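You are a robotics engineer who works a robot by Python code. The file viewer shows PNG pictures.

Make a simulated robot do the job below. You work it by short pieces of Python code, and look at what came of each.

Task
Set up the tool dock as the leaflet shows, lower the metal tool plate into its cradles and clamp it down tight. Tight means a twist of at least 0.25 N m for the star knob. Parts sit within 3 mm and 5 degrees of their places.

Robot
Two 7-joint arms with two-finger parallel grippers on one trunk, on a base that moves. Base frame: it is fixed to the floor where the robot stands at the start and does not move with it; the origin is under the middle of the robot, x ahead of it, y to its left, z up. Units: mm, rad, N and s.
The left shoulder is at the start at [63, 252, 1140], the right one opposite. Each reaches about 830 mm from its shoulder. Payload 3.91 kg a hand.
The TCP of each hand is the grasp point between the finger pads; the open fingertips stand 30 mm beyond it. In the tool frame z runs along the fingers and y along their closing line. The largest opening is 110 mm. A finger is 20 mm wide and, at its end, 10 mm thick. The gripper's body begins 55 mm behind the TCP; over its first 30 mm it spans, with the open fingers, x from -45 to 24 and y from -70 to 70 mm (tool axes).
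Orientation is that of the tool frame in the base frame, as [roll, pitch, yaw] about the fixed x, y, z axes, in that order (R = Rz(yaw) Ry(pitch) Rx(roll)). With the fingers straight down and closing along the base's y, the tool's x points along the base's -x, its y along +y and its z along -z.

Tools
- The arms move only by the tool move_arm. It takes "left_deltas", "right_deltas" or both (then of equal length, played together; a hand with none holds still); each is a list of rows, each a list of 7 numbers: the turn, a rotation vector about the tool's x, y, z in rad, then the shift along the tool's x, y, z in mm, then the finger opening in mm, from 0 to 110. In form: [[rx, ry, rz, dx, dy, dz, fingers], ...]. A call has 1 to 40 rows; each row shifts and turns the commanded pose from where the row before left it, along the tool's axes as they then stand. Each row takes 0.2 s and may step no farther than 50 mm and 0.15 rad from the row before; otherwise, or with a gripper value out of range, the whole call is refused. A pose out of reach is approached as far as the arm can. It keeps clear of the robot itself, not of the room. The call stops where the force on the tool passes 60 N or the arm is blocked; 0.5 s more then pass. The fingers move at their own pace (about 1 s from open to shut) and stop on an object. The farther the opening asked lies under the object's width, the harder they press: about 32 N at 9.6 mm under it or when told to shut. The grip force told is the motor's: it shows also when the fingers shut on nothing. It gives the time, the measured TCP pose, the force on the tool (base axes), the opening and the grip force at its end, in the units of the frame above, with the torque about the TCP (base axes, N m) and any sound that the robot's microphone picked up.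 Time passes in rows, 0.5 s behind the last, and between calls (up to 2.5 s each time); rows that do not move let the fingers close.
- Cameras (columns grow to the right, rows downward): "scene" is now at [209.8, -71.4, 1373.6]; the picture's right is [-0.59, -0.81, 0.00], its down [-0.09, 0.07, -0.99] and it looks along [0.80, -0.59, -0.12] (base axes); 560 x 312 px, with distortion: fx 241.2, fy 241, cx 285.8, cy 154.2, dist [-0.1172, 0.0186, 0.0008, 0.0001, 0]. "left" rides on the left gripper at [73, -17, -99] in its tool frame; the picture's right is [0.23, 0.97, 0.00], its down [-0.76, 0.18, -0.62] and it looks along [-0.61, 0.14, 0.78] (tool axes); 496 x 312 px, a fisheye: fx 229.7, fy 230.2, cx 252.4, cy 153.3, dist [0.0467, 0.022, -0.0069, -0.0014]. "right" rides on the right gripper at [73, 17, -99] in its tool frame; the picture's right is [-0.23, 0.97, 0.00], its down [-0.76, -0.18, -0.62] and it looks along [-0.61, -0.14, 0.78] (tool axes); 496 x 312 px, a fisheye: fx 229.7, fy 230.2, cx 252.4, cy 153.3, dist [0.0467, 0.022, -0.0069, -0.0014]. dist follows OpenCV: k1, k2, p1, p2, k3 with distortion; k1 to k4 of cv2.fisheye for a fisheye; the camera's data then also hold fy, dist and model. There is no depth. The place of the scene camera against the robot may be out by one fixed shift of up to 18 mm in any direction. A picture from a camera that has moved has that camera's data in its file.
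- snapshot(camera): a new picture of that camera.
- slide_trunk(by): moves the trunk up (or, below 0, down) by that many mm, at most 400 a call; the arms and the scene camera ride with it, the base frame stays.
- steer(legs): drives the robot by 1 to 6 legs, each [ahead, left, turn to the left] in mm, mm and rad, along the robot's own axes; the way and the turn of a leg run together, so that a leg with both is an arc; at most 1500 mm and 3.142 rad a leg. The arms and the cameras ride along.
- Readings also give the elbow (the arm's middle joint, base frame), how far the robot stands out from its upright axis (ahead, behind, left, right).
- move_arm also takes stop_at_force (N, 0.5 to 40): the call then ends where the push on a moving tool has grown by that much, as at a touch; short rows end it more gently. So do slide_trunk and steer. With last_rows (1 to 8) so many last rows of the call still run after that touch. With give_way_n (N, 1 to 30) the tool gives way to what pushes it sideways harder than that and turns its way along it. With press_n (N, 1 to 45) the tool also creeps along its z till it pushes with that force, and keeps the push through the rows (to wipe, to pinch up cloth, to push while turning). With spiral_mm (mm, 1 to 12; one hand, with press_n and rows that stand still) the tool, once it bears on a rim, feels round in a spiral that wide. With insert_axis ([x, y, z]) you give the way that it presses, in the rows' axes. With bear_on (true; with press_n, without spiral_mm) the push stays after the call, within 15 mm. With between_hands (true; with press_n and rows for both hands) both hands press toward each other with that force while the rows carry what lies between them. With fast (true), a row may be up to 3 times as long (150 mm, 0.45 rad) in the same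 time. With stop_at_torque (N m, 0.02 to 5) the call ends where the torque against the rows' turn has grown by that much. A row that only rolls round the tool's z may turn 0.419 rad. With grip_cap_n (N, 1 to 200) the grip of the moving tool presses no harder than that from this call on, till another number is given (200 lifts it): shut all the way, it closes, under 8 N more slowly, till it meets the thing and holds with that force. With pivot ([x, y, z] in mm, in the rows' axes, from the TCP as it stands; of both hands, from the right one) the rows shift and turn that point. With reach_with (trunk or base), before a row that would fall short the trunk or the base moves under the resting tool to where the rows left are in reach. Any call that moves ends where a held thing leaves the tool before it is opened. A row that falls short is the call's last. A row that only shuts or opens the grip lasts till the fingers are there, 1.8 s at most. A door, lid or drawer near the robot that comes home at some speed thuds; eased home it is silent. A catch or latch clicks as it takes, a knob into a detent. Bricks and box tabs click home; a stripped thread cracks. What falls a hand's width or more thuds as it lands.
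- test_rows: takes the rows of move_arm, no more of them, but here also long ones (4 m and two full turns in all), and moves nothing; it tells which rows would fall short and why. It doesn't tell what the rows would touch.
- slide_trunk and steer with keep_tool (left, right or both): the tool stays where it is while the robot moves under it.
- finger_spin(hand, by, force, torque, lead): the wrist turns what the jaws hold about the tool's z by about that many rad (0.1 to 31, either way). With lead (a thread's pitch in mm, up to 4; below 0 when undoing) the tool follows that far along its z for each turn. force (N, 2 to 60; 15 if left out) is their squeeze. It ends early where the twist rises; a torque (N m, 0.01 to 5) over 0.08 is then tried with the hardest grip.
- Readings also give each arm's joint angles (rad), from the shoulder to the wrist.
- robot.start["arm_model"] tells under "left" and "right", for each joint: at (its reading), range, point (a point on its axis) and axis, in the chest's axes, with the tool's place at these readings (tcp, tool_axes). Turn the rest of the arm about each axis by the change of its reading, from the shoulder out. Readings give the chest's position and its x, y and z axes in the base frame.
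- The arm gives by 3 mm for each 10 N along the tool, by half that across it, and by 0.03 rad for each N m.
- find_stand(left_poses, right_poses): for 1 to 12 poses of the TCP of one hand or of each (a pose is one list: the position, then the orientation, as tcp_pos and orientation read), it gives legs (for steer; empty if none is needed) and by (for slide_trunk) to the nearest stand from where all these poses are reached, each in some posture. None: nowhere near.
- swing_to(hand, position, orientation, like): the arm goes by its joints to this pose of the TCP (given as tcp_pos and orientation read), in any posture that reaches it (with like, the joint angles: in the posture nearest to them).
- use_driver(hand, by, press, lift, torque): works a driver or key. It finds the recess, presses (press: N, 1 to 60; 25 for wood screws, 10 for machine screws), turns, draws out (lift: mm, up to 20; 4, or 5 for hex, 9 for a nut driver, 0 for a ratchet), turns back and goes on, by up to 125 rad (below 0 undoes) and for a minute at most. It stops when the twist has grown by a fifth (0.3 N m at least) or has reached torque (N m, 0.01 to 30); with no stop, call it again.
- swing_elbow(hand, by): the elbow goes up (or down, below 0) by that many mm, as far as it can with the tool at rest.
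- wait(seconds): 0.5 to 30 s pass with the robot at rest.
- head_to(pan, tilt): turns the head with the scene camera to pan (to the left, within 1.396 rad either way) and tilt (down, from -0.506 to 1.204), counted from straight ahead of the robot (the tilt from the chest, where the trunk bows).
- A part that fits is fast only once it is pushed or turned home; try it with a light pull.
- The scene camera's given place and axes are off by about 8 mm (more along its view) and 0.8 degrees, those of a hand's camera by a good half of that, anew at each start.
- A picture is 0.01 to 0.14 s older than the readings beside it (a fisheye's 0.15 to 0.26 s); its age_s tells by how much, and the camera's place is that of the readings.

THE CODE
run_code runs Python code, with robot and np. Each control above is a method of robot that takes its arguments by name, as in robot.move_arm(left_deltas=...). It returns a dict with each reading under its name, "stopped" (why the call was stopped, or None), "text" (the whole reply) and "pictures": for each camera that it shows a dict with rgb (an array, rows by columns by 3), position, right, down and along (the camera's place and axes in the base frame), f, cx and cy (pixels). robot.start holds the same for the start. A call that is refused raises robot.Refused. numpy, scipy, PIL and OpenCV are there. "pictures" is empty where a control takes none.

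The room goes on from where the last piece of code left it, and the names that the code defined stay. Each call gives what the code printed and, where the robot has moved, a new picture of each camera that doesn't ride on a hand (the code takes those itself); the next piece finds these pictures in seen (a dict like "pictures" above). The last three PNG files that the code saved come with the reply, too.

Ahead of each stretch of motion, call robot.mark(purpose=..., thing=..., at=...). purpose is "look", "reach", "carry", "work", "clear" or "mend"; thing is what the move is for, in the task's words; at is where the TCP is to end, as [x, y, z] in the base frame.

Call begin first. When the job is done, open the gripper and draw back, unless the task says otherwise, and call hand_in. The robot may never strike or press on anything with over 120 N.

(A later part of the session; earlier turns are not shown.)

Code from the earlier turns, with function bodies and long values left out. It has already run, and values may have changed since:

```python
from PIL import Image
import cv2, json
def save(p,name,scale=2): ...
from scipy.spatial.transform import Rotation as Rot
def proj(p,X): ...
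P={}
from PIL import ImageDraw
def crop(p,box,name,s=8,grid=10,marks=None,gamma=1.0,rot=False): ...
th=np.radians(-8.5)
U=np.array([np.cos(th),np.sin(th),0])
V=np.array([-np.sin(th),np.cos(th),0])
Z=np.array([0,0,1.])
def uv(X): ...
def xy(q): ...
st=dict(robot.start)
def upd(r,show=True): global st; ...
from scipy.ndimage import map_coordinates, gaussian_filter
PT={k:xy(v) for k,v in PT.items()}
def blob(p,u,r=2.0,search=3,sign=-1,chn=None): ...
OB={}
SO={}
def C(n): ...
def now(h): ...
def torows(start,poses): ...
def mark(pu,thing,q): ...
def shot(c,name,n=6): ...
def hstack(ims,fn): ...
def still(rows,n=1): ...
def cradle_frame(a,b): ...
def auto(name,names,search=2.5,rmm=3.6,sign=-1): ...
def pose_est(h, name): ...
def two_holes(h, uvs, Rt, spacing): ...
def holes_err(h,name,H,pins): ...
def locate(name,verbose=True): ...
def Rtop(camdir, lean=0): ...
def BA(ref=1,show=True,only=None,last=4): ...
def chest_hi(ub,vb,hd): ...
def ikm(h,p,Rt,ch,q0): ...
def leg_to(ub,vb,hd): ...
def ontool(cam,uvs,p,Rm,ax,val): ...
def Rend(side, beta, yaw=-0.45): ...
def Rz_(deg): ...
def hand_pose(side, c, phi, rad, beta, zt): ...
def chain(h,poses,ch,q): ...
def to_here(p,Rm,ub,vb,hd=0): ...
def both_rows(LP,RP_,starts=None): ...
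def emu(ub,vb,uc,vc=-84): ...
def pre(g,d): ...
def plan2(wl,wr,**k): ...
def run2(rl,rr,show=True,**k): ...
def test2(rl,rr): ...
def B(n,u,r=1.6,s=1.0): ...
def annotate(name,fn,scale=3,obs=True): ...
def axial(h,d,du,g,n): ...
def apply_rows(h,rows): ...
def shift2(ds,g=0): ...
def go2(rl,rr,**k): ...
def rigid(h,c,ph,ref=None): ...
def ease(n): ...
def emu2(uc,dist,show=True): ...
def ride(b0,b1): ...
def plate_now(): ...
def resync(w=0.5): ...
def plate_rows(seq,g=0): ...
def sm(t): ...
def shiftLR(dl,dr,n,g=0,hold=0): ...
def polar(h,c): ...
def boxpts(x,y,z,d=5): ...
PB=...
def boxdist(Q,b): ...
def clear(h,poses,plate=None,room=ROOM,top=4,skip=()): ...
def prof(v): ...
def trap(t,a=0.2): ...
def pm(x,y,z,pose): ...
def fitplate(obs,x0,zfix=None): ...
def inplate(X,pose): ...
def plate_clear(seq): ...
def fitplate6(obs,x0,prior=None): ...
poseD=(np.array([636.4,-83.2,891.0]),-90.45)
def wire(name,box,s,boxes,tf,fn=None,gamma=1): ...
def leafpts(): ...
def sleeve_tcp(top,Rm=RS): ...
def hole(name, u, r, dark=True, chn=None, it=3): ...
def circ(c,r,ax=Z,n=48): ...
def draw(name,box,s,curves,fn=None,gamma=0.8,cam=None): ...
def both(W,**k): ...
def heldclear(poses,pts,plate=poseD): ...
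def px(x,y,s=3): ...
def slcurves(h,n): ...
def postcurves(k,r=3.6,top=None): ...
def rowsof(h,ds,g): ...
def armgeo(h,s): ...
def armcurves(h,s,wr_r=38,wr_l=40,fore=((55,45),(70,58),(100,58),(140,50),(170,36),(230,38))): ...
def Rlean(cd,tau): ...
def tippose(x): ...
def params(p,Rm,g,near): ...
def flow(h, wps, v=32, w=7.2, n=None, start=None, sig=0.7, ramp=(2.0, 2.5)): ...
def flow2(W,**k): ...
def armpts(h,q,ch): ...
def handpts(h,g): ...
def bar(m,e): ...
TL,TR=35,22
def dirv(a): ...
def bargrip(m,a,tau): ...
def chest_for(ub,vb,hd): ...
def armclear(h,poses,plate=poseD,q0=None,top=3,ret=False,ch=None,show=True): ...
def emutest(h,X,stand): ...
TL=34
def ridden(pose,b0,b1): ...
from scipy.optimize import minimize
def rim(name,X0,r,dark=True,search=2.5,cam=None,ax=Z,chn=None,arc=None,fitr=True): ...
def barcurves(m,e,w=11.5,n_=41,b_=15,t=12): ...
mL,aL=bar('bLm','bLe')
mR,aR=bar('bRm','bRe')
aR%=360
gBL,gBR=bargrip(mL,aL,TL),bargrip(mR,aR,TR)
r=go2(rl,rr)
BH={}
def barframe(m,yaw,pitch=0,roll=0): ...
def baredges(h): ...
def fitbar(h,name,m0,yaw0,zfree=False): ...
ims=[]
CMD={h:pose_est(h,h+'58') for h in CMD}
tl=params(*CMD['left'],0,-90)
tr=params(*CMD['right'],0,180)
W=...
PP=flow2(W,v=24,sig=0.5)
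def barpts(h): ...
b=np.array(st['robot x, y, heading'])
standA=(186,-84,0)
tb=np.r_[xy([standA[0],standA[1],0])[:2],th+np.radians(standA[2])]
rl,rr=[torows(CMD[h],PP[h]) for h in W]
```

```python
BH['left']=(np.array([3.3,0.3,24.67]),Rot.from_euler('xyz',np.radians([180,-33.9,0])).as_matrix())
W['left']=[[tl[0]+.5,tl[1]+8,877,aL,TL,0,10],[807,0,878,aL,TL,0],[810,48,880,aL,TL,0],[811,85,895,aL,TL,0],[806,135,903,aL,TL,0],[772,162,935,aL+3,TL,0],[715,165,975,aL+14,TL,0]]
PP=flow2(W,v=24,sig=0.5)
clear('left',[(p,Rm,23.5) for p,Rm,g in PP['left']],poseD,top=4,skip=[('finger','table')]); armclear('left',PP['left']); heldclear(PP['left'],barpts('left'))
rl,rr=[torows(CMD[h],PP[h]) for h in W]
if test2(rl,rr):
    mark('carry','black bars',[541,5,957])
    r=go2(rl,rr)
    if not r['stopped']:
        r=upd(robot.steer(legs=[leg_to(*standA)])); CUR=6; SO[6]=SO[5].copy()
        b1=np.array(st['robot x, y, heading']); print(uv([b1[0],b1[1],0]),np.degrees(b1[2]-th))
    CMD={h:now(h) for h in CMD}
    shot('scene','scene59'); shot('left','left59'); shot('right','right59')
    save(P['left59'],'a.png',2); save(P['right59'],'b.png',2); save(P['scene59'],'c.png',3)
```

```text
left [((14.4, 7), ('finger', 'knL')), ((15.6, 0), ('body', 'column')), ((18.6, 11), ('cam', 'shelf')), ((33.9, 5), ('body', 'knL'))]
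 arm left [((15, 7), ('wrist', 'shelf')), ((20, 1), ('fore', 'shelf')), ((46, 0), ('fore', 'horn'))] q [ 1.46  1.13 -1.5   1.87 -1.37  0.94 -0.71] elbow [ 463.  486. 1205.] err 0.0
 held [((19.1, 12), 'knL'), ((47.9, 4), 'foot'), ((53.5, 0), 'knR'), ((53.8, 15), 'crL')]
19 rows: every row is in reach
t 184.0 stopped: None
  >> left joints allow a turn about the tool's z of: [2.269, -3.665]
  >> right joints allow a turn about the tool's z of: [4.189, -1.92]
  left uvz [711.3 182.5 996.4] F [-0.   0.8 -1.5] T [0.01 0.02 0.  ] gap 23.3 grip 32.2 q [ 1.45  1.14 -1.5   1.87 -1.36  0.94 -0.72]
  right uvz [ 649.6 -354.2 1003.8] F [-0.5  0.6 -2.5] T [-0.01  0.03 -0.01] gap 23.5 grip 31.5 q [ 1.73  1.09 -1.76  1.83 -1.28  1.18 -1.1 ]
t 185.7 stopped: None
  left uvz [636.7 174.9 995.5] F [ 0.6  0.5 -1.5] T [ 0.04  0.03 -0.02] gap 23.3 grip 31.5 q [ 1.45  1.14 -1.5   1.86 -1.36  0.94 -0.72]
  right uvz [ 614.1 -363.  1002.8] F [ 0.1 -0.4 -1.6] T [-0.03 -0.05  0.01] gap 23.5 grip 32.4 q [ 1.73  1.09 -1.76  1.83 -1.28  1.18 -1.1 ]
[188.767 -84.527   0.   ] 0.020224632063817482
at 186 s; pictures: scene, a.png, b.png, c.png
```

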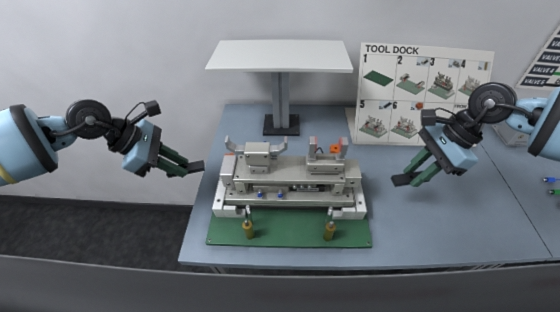

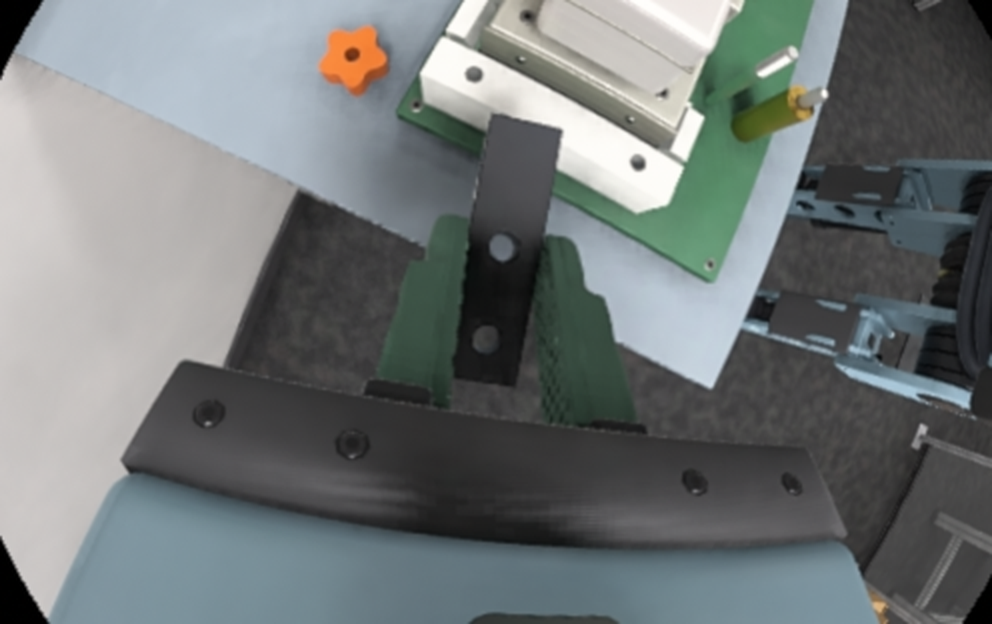

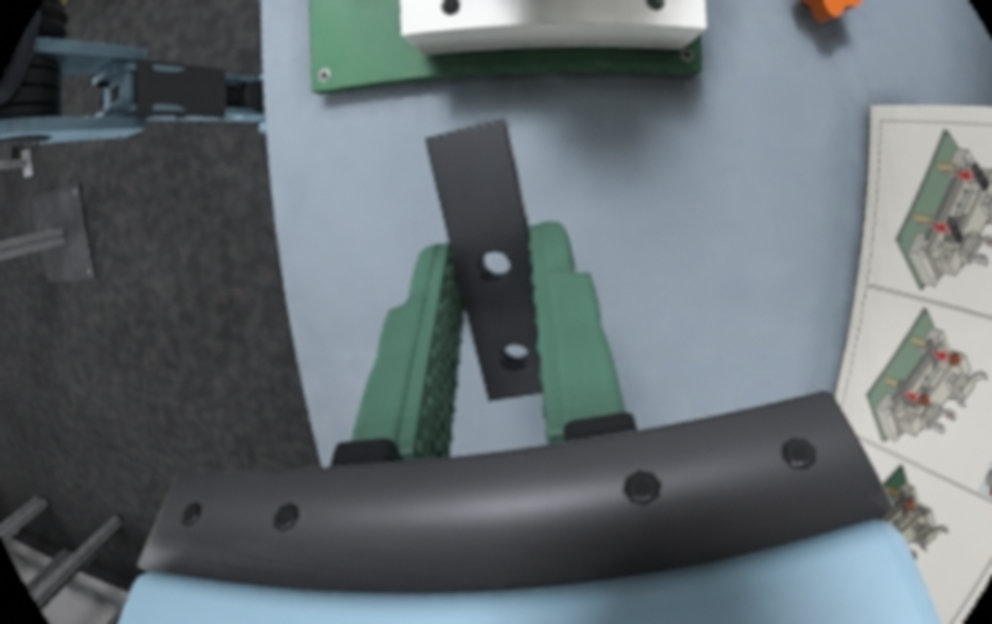

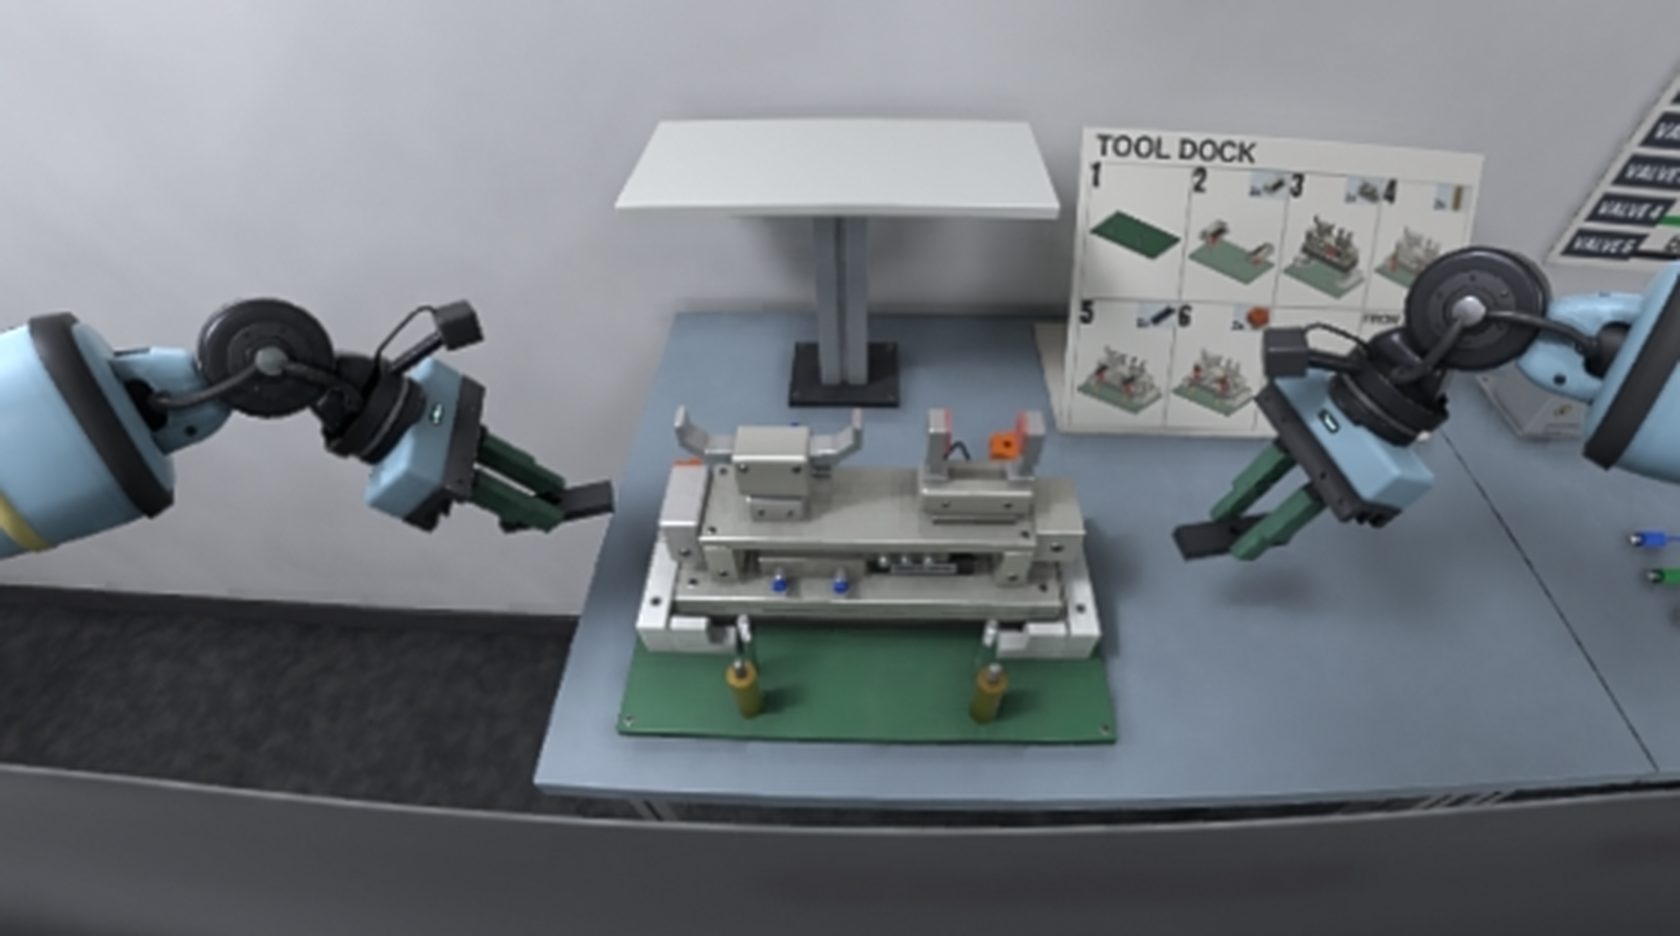

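```python
auto('scene59',['dLn','dRn','knR','PgL','PgR','PbL','PbR'],search=2.0)
OB['left59']={k:hole('left59',proj(C('left59'),PT[k]),r_) for k,r_ in [('dLn',3.7),('dLf',3.8),('knL2',3.4)]}; OB['left59']['wNL']=blob(P['left59'],px(710,265,2),1.0,1)
OB['right59']={'wNR':blob(P['right59'],px(324,75,2),1.1,1)}
BA(only=['knL2','knR'],last=3)
CMD={h:pose_est(h,h+'59') for h in CMD}
PB['bridge']=((-119,119),(-35,35),(85,97.5)); PB['legs']=((-116,116),(-31,31),(39,85)); PB['fit']=((-70,-15),(-50,-25),(42,60))
def bar_tcp(h,m,yaw):
    Rb=barframe(m,yaw)[1]; Rm=Rb@BH[h][1].T; return m-Rm@BH[h][0],Rm
HB={}
for h,k in [('left','stL'),('right','stR')]:
    HB[h]=params(*bar_tcp(h,PT[k]+Z*19,-0.55),0,0); print(HB[h])
W={'left':[[580,125,977,-66,TL,0],[556,55,975,-52,TL,0],[551,16,973,-30,TL,0],[550,HB['left'][1]+1,972,-8,TL,0],HB['left']],
   'right':[[565,-310,978,62,TR,0],[545,-225,975,26,TR,0],[545,-180,972,6,TR,0],HB['right']]}
PP=flow2(W,v=22,w=6.5,sig=0.7)
for h in W:
    clear(h,[(p,Rm,23.5) for p,Rm,g in PP[h]],poseD,top=4); armclear(h,PP[h]); heldclear(PP[h],barpts(h))
rl,rr=[torows(CMD[h],PP[h]) for h in W]
for r_ in (rl,rr): print(np.linalg.norm(np.array(r_)[:,3:6],axis=1).round(0),np.linalg.norm(np.array(r_)[:,:3],axis=1).max())
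ok=test2(*[torows(CMD[h],PP[h]+[(PP[h][-1][0]-Z*34,PP[h][-1][1],0)]) for h in W])
```

```text
left [ 1.201 -1.476 -2.221] [ 0.386 -0.009  0.311]
right [ 2.395 -6.366  4.147] [-0.167  0.219 -0.086]
scene [ 2.997 11.005 -5.575] [ 0.497 -0.816 -0.458]
{0: (array([0.414, 0.613]), np.float64(-0.05)), 2: (array([-0.309,  0.073]), np.float64(0.01)), 3: (array([-0.421,  1.619]), np.float64(-0.01)), 4: (array([-0.   , -0.049]), np.float64(0.02)), 5: (array([-0.01 , -0.568]), np.float64(0.0)), 6: (array([-0.882,  0.215]), np.float64(0.0)), 1: (array([0., 0.]), np.float64(0.0))} finger [ 9.445 27.34   0.368]
scene59 rms 0.10 [ 0.519  0.161 -0.193] [ 0.004 -0.027  0.01 ] []
left59 rms 0.07 [-0.454 -0.131  0.579] [-0.013  0.01  -0.016] []
right59 rms 0.01 [-0.146 -0.022  0.065] [0.001 0.007 0.002] []
knR [ 790.9 -219.9  887.1] [0.4 0.3 0.5]
knL2 [751.7  89.7 887. ] [0.4 0.3 0.5]
[554.913   5.909 969.899  -0.55   33.9     0.   ]
[ 555.306 -171.211  968.29    -0.482   22.07     0.   ]
left [((8.9, 17), ('finger', 'stL')), ((25.8, 6), ('finger', 'hblk')), ((29.6, 9), ('finger', 'bridge')), ((33.2, 17), ('finger', 'fit'))]
 arm left [((110, 8), ('wrist', 'horn')), ((121, 17), ('wrist', 'hbody')), ((125, 17), ('fore', 'horn'))] q [ 1.21  0.52 -1.45  2.37 -2.62  1.86  1.61] elbow [ 468.  309. 1097.] err 0.0
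 held [((4.8, 17), 'bridge'), ((5.7, 17), 'stL'), ((6.5, 5), 'hblk'), ((8.2, 17), 'legs')]
right [((9.1, 16), ('finger', 'stR')), ((35.8, 16), ('finger', 'slvR')), ((36.1, 17), ('finger', 'bridge')), ((39.7, 17), ('finger', 'legs'))]
 arm right [((93, 17), ('wrist', 'pf1')), ((97, 17), ('wrist', 'pf2')), ((110, 17), ('fore', 'pf1'))] q [ 1.57  0.53 -1.69  2.27 -2.19  1.59  1.77] elbow [ 501. -477. 1194.] err 0.0
 held [((5.2, 17), 'bridge'), ((5.8, 17), 'stR'), ((8.7, 17), 'legs'), ((17.5, 9), 'pblk')]
[ 7. 17. 20. 20. 19. 20. 20. 18. 15. 12. 11.  9.  6.  4.  4.  4.  3.  1.] 0.10186509366208486
[ 4. 10. 11. 11. 11. 12. 13. 14. 16. 16. 16. 16. 16. 15. 15. 14.  9.  4.] 0.10828431835093703
19 rows: every row is in reach
at 186 s; pictures: scene
```

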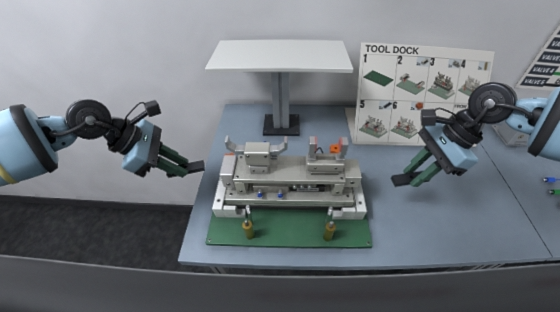

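```python
o_=np.array([-2,0,0,0,0,0])
W['left']=[[572,132,977,-67,TL,0],[550,60,975,-53,TL,0],[548,16,973,-31,TL,0],[548,HB['left'][1]+1,972,-8,TL,0],HB['left']+o_]; W['right'][-1]=HB['right']+o_
PP=flow2(W,v=22,w=6.5,sig=0.7)
heldclear(PP['left'],barpts('left'))
rl,rr=[torows(CMD[h],PP[h]) for h in W]
if test2(rl,rr):
    r=go2(still(rl),still(rr))
    shot('scene','scene60'); shot('left','left60'); shot('right','right60')
    save(P['left60'],'a.png',3); save(P['right60'],'b.png',3); save(P['scene60'],'c.png',2)
```

```text
held [((5.7, 17), 'stL'), ((6.6, 17), 'bridge'), ((10.2, 17), 'legs'), ((12.2, 16), 'fit')]
18 rows: every row is in reach
t 189.8 stopped: None
  >> left joints allow a turn about the tool's z of: [5.76, -1.745]
  >> right joints allow a turn about the tool's z of: [1.571, -5.411]
  left uvz [536.7   7.1 992. ] F [-0.2  0.3 -1.8] T [0.03 0.05 0.01] gap 23.3 grip 31.9 q [ 1.32  0.53 -1.56  2.37 -2.57  1.8   1.7 ]
  right uvz [ 543.8 -171.2  991.1] F [ 0.1  0.5 -1.6] T [-0.03 -0.01 -0.03] gap 23.5 grip 31.8 q [ 1.59  0.54 -1.71  2.28 -2.19  1.57  1.78]
at 190 s; pictures: scene, a.png, b.png, c.png
```

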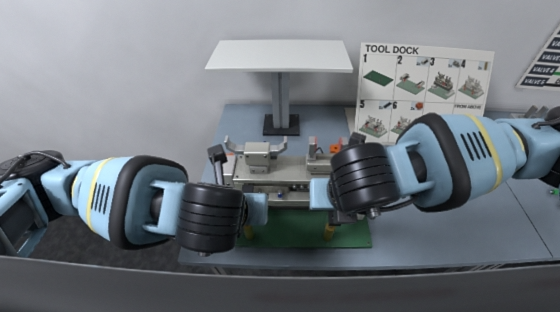

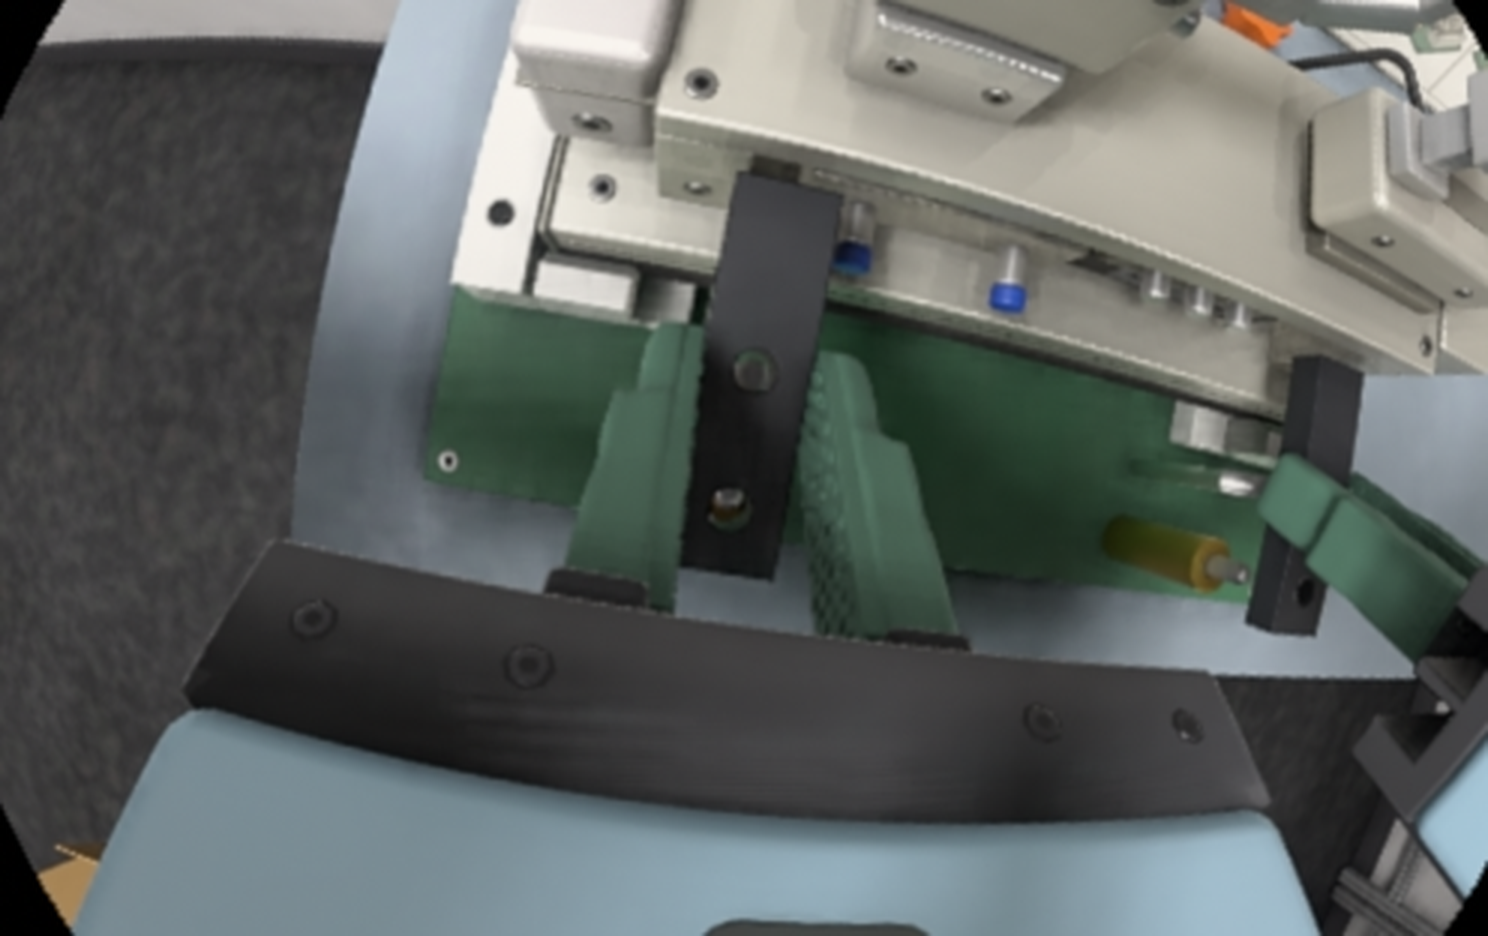

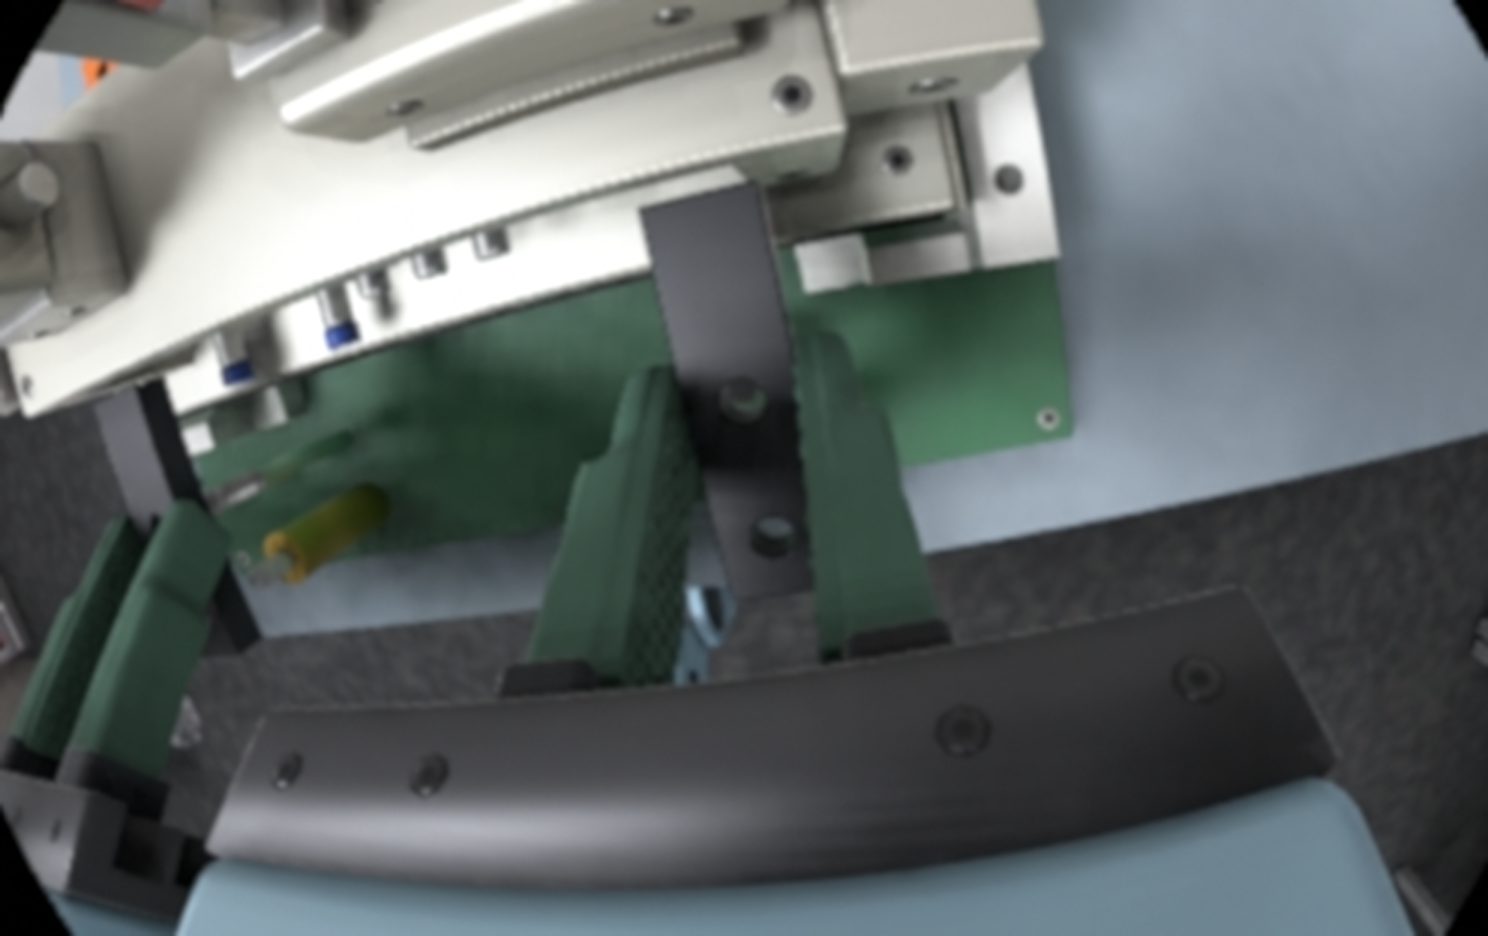

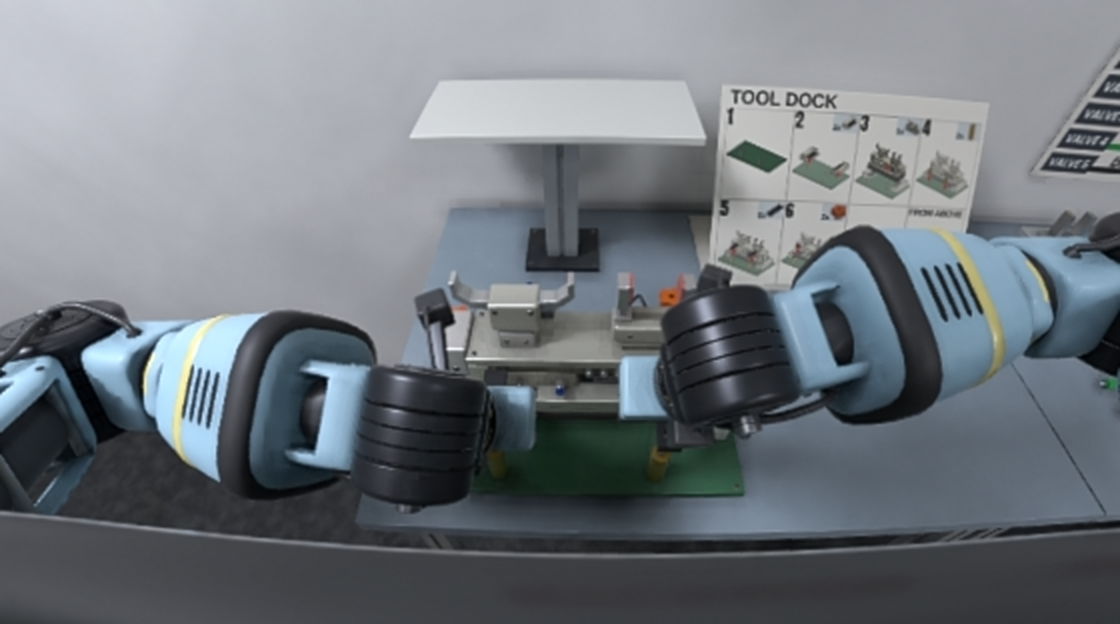

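```python
L,R_='left60','right60'
OB[L]={'dLn':hole(L,px(500,213),4.3),'wNL':blob(P[L],px(448,461),1.2,1),'PbL':blob(P[L],px(601,187),1.8,1),'PgL':blob(P[L],px(702,83),2.2,1),'PgR':blob(P[L],px(1426,346),1.5,1),'poR':px(1241,575)}
OB[R_]={'dRn':hole(R_,px(1008,178),4.4),'wNR':blob(P[R_],px(1048,418),1.3,1),'PbR':blob(P[R_],px(899,159),1.9,1),'PgR':blob(P[R_],px(791,93),2.4,1),'PgL':blob(P[R_],px(26,385),1.5,1)}
BA(only=['PgL','PgR','PbL','PbR','poL','poR','stL','stR'],last=2)
def bar_now(h,n):
    p,Rm=pose_est(h,n); return p+Rm@BH[h][0],Rm@BH[h][1]
def bcur(h,n):
    m,Rb=bar_now(h,n); z=Rb[:,2]; e=m-Rb[:,0]*30
    return barcurves(m,e,w=12,n_=41.5,b_=13.5)+[circ(m-z*12,4.5,z),circ(e-z*12,4.5,z)]
pins=[circ(PT[k],r_) for k,r_ in [('stL',4),('stR',4),('poL',2.5),('poR',2.5)]]
hstack([draw(L,(215,50,295,200),7,bcur('left',L)+pins,gamma=.55),draw(R_,(205,50,285,205),7,bcur('right',R_)+pins,gamma=.55)],'a.png')
hstack([draw(L,(355,105,465,220),7,bcur('right',R_)+pins,gamma=.6),draw(R_,(20,115,135,225),7,bcur('left',L)+pins,gamma=.6)],'b.png')
hstack([crop(P[L],(238,110,266,138),'c.png',s=18,gamma=.55) or Image.open('c.png').copy(),crop(P[R_],(233,119,261,147),'c.png',s=18,gamma=.55) or Image.open('c.png').copy()],'c.png')
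for h,n,k,k2 in [('left',L,'stL','poL'),('right',R_,'stR','poR')]:
    m,Rb=bar_now(h,n); print(h,uv(m),uv(m-Rb[:,0]*30),'stud',uv(PT[k]),'post',uv(PT[k2]),'normal',np.degrees(uv(Rb[:,2])[:2]))
```

```text
left [ 1.243 -1.479 -2.275] [ 0.383 -0.021  0.308]
right [ 2.379 -6.433  4.151] [-0.186  0.228 -0.081]
scene [ 2.904 11.007 -5.496] [ 0.499 -0.809 -0.461]
{0: (array([0.374, 0.633]), np.float64(-0.06)), 2: (array([-0.321,  0.047]), np.float64(0.02)), 3: (array([-0.513,  1.605]), np.float64(-0.01)), 4: (array([-0.015, -0.075]), np.float64(0.02)), 5: (array([-0.021, -0.59 ]), np.float64(0.01)), 6: (array([-0.381,  0.07 ]), np.float64(0.0)), 1: (array([0., 0.]), np.float64(0.0))} finger [ 9.449 27.359  0.38 ]
left60 rms 0.23 [ 0.123  0.788 -0.284] [ 0.063 -0.016  0.012] []
right60 rms 0.16 [ 0.466 -0.19  -1.551] [-0.024  0.016 -0.036] []
poR [ 524.1 -170.1  946.4] [0.4 0.4 0.6]
poL [525.8   5.8 946.6] [0.4 0.4 0.6]
stR [ 554.4 -171.   955. ] [0.4 0.4 0.6]
stL [556.3   5.6 954.9] [0.4 0.4 0.6]
PgL [609.5  29.1 987.3] [0.5 0.4 0.7]
PgR [ 606.9 -194.9  988.5] [0.4 0.4 0.6]
PbL [601.6  52.3 929. ] [0.6 0.4 0.8]
PbR [ 598.8 -217.9  929.9] [0.5 0.5 0.8]
left [555.511   6.592 973.869] [525.513   6.964 973.846] stud [556.26    5.644 954.884] post [525.786   5.82  946.622] normal [-0.041  0.213]
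right [ 554.664 -173.155  972.483] [ 524.665 -172.971  972.44 ] stud [ 554.387 -171.037  954.994] post [ 524.097 -170.149  946.396] normal [-0.08   0.203]
at 190 s; pictures: a.png, b.png, c.png
```

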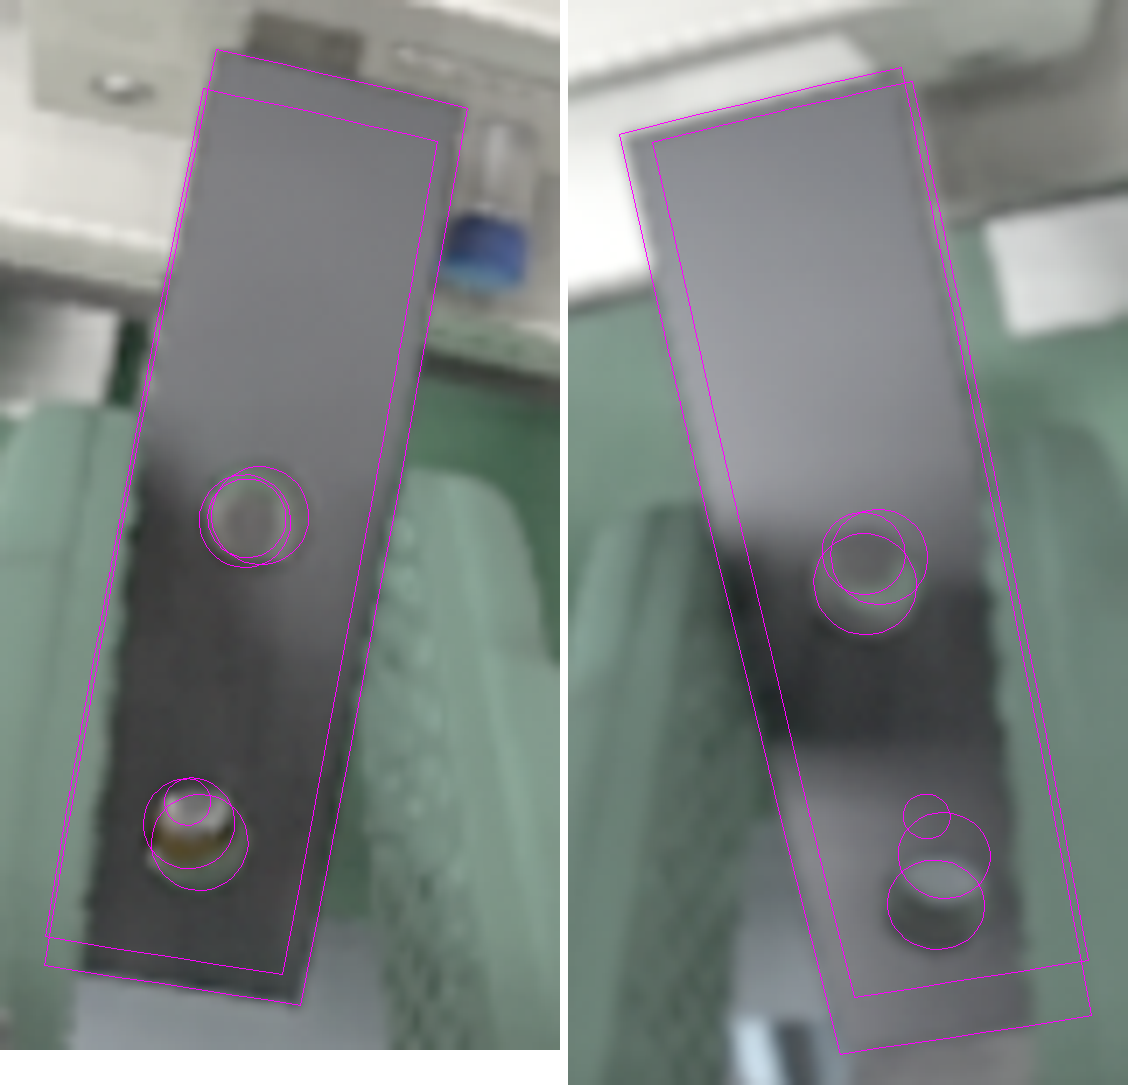

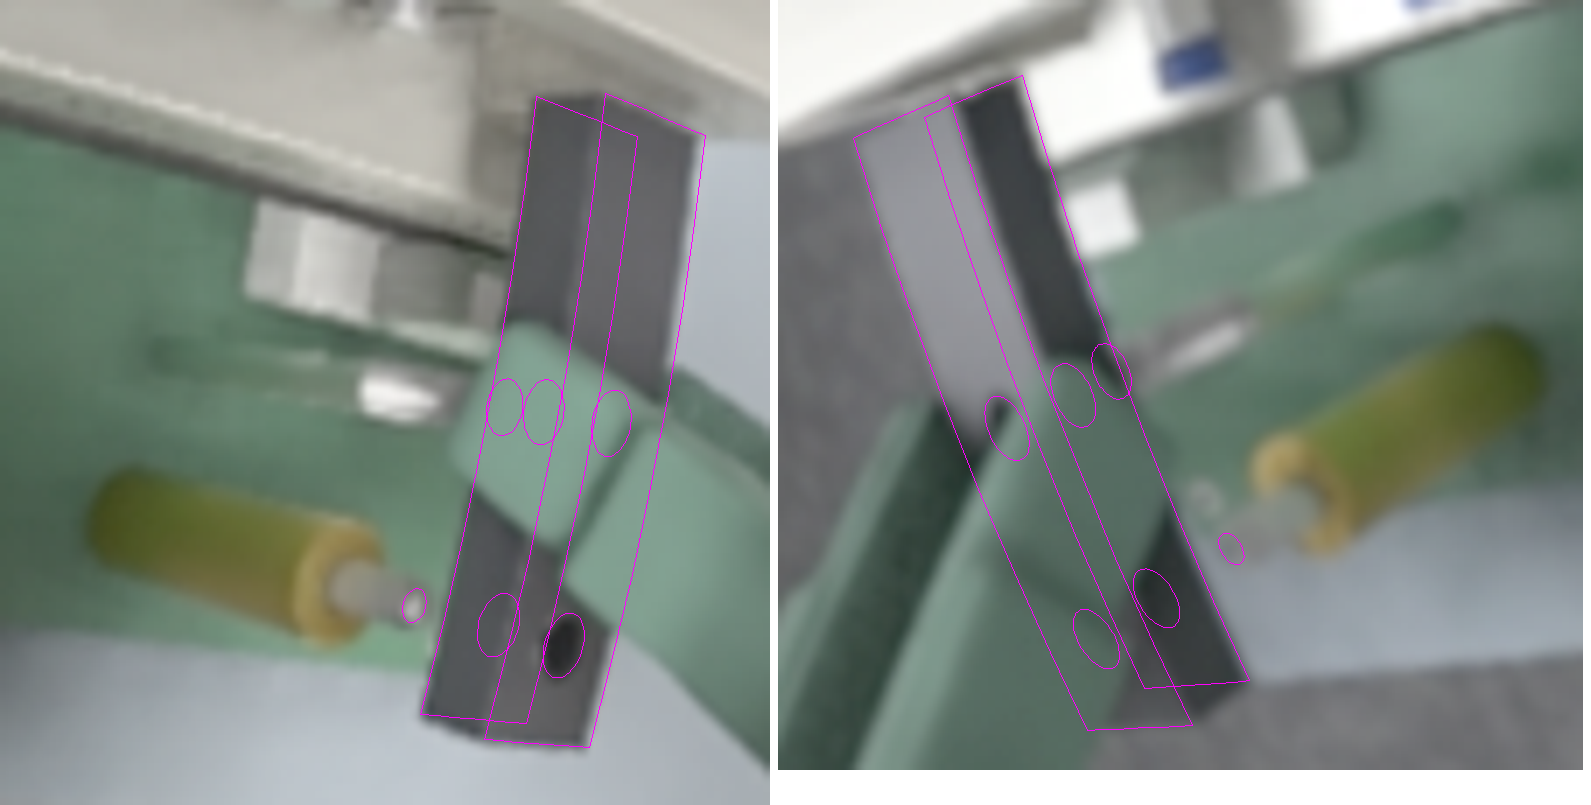

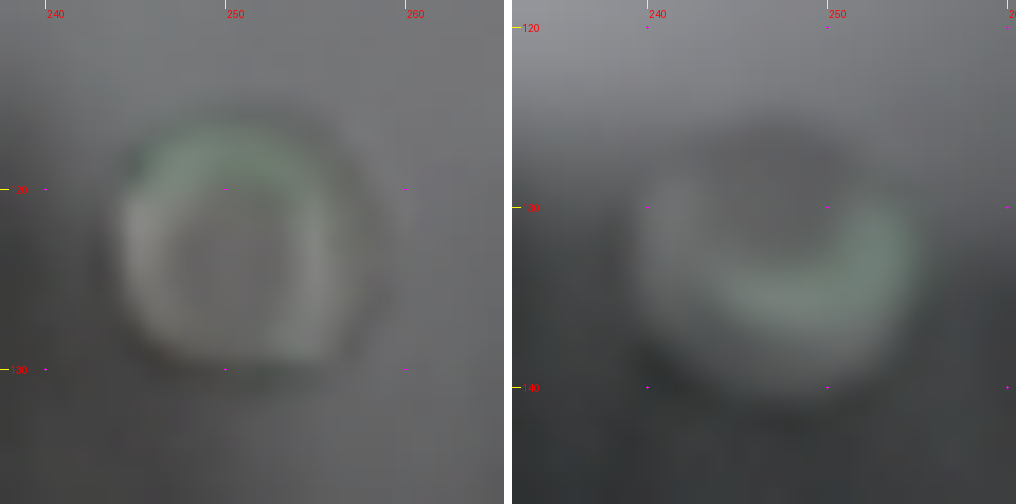

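```python
rows={}
dz=np.array([0.5,2,4,6,8,10.5,13,15.5,18,21,24,27,29,31,32.5,34,35])
for h,n,d,dy in [('left',L,[0.35,-1.1,0],0.5),('right',R_,[-0.4,2.1,0],-0.65)]:
    p,Rm=pose_est(h,n); m,Rb=bar_now(h,n); rv=np.cross(Rb[:,2],Z)+Z*np.radians(dy); zex=(m[2]-12-929.5)-32
    poses=[]
    for i,z in enumerate(dz):
        a=min(1,(i+1)/2); Q=Rot.from_rotvec(rv*a).as_matrix(); poses.append((m+xy(d)*a+Q@(p-m)-Z*(z+zex*a),Q@Rm,0))
    rows[h]=torows((p,Rm),poses)
r=go2(rows['left'],rows['right'],stop_at_force=5)
shot('scene','scene61'); shot('left','left61'); shot('right','right61')
save(P['left61'],'a.png',3); save(P['right61'],'b.png',3)
```

```text
t 193.5 stopped: stopped in row 16 (right hand): the force on the tool changed by as much as was asked; the commanded pose now lies on the row's line, as far along as the tool got
  >> left joints allow a turn about the tool's z of: [5.585, -1.571]
  >> right joints allow a turn about the tool's z of: [1.745, -5.411]
  >> stopped in row 16 (right hand): the force on the tool changed by as much as was asked; the commanded pose now lies on the row's line, as far along as the tool got
  left uvz [538.3   6.1 959.6] F [ 0.3 -0.8  0.3] T [-0.03  0.03  0.02] gap 23.3 grip 32.2 q [ 1.39  0.51 -1.73  2.32 -2.6   1.7   1.8 ]
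  right uvz [ 542.4 -169.4  961.9] F [ 0.1  0.1 -2.1] T [ 0.01 -0.01  0.  ] gap 23.5 grip 32.3 q [ 1.54  0.52 -1.76  2.24 -2.27  1.54  1.8 ]
at 194 s; pictures: scene, a.png, b.png
```

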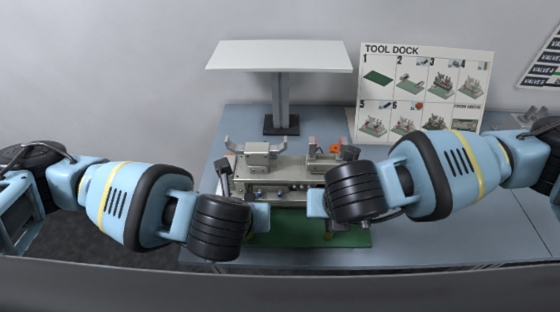

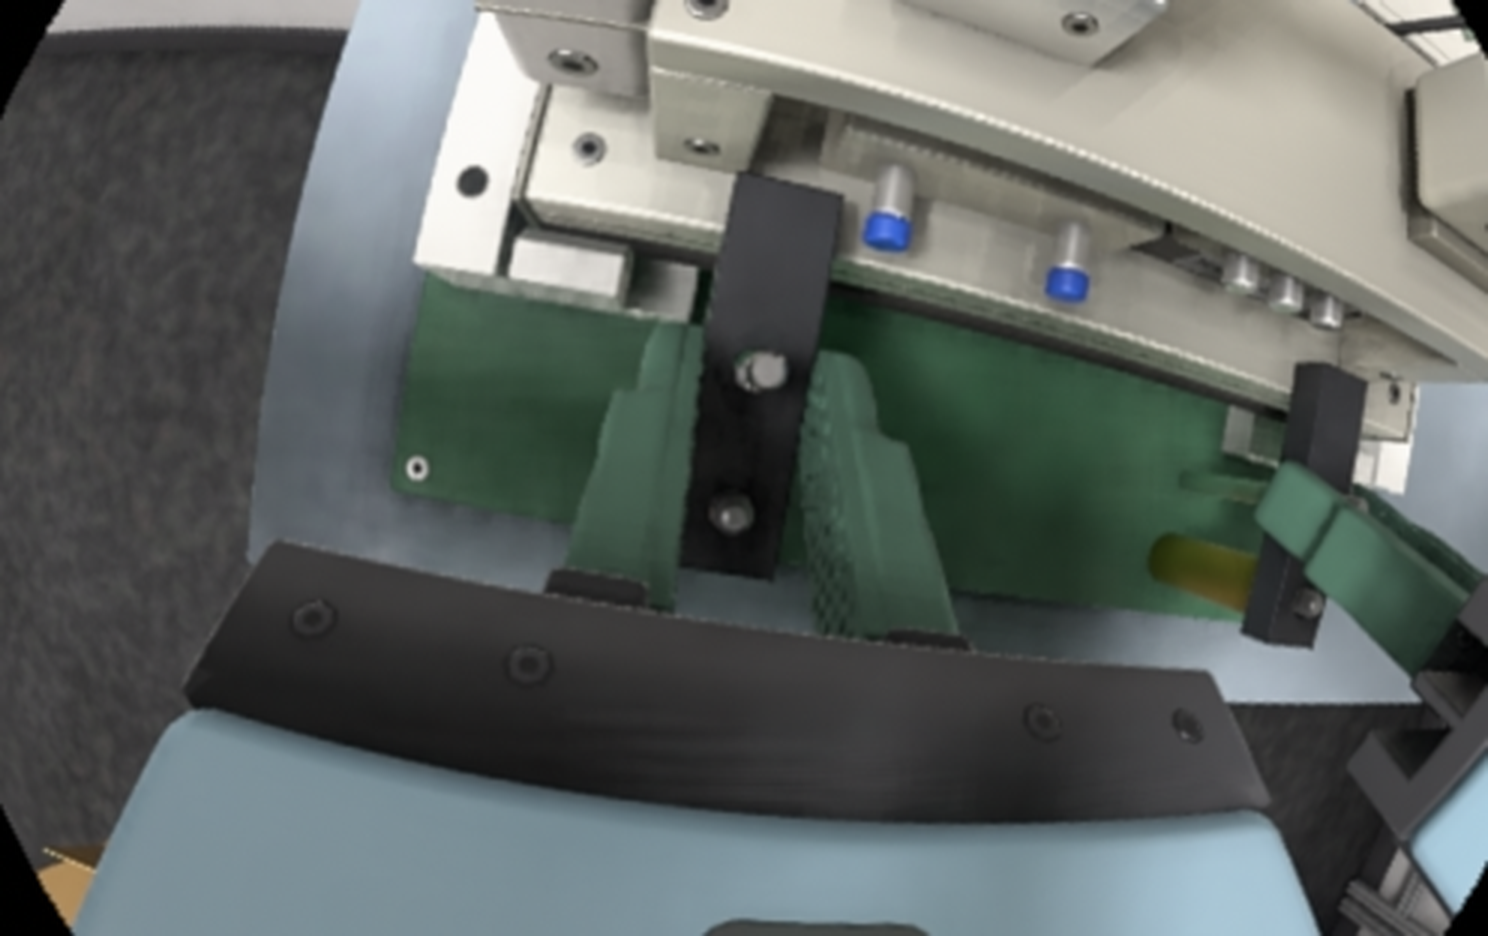

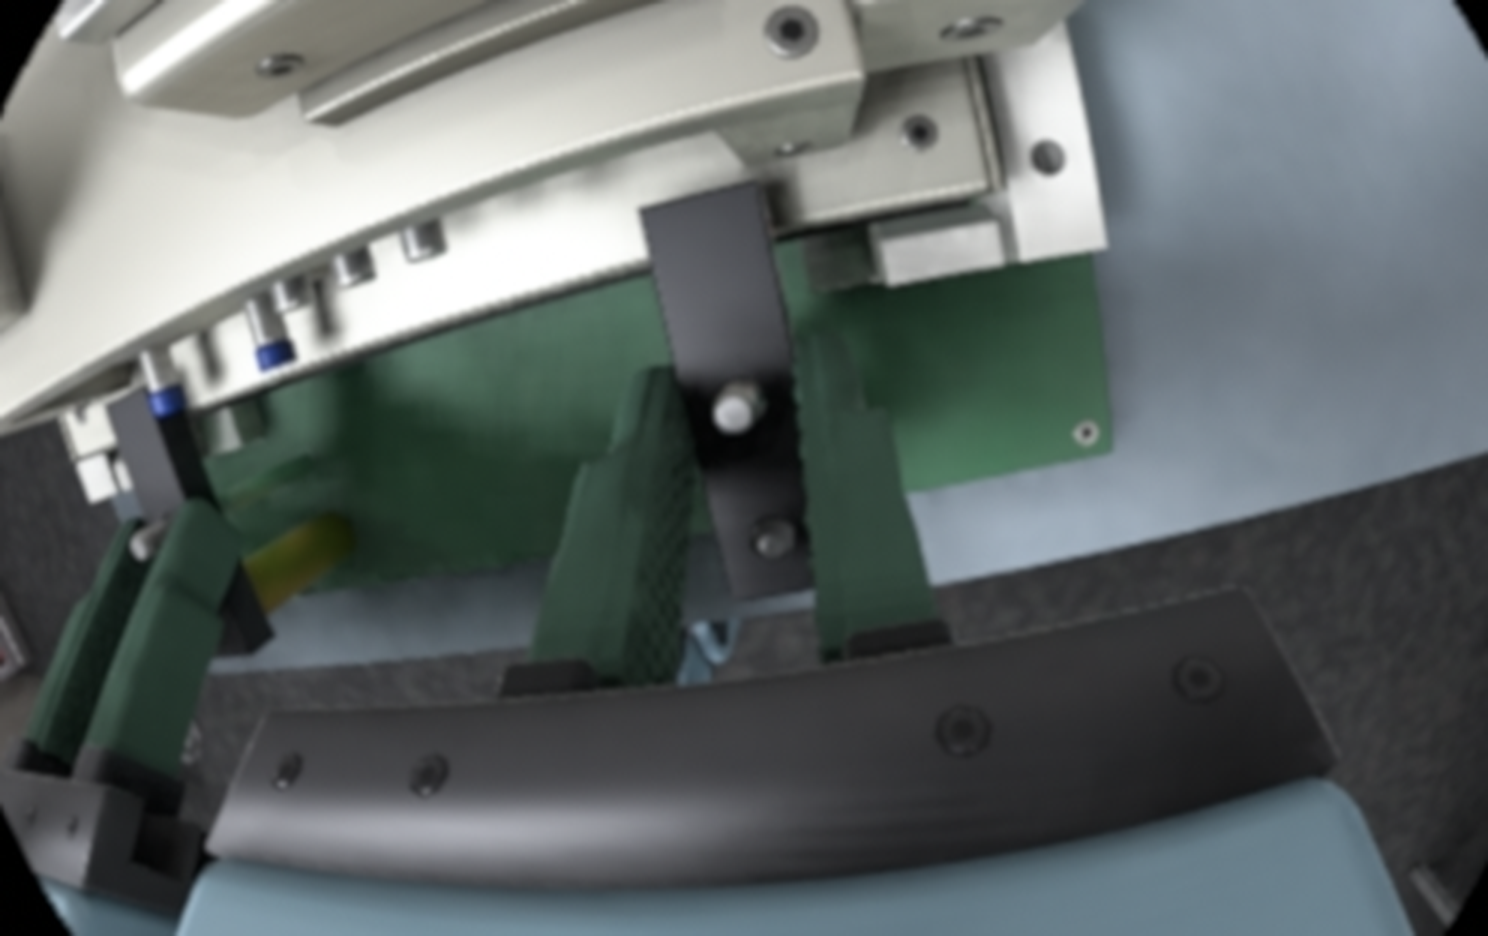

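```python
L,R_='left61','right61'
OB[L]={'dLn':hole(L,px(472,181),5),'wNL':blob(P[L],px(417,467),1.3,1),'PbL':blob(P[L],px(589,147),2.1,1)}
OB[R_]={'dRn':hole(R_,px(1047,157),5.2),'wNR':blob(P[R_],px(1085,432),1.4,1),'PbR':blob(P[R_],px(919,132),2.2,1),'PgR':blob(P[R_],px(791,31),3,1)}
locate(L); locate(R_)
for h,n in [('left',L),('right',R_)]:
    m,Rb=bar_now(h,n); print(h,uv(m),uv(m-Rb[:,0]*30))
def topview(name,X,half=32,s=12,gamma=.7):
    xs=np.arange(-half*s,half*s)/s; A,B_=np.meshgrid(xs,xs); Wd=X+np.outer(-B_.ravel(),U)+np.outer(-A.ravel(),V); q=proj(C(name),Wd)
    a=cv2.remap(P[name]['rgb'],q[:,0].reshape(A.shape).astype(np.float32),q[:,1].reshape(A.shape).astype(np.float32),cv2.INTER_CUBIC)
    im=Image.fromarray((255*(a/255.)**gamma).astype(np.uint8)); d=ImageDraw.Draw(im)
    for r_ in (4,15,20,25): d.ellipse([(half-r_)*s,(half-r_)*s,(half+r_)*s,(half+r_)*s],outline=(0,255,255))
    return im
hstack([topview('left55',PT['knL2'],s=8),topview('left59',PT['knL2'],s=8),topview('left51',PT['knL2'],s=8)],'a.png')
hstack([topview('right48',PT['knR'],s=8),topview('right50',PT['knR'],s=8),topview('right51',PT['knR'],s=8)],'b.png')
best=[]
for k in P:
    if k.startswith('scene'): continue
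    c=C(k)
    for kk in (['knR']+(['knL2'] if int(''.join(x for x in k if x.isdigit()))>=9 else [])):
        q=proj(c,PT[kk]); d=c['position']-PT[kk]
        if 10<q[0]<486 and 10<q[1]<205: best.append((round(np.degrees(np.arctan2(d[2],np.hypot(*d[:2])))),round(np.linalg.norm(d)),k,kk,q.round().tolist()))
print(sorted(best)[:10])
```

```text
left61 shift [0.817 0.024 0.458] [ 0.014 -0.024 -0.012] res [-0.4  0.1 -0.  -0.2  0.3 -0. ]
right61 shift [ 0.176 -0.812 -0.123] [-0.026 -0.024 -0.014] res [ 0.1  0.  -0.2 -0.1  0.2 -0.1 -0.1  0.1]
left [556.248   5.752 942.363] [526.248   5.826 942.368]
right [ 554.002 -170.921  942.331] [ 524.01  -170.201  942.313]
[(16, 421, 'right54', 'knL2', [440.0, 186.0]), (16, 441, 'left54', 'knR', [91.0, 200.0]), (19, 427, 'right53', 'knL2', [435.0, 175.0]), (19, 448, 'left53', 'knR', [95.0, 191.0]), (27, 453, 'right52', 'knL2', [416.0, 141.0]), (27, 477, 'left52', 'knR', [111.0, 156.0]), (27, 599, 'right19', 'knL2', [31.0, 167.0]), (27, 660, 'left2', 'knR', [476.0, 97.0]), (29, 424, 'right52', 'knR', [251.0, 184.0]), (30, 380, 'right61', 'knL2', [15.0, 24.0])]
at 194 s; pictures: a.png, b.png
```

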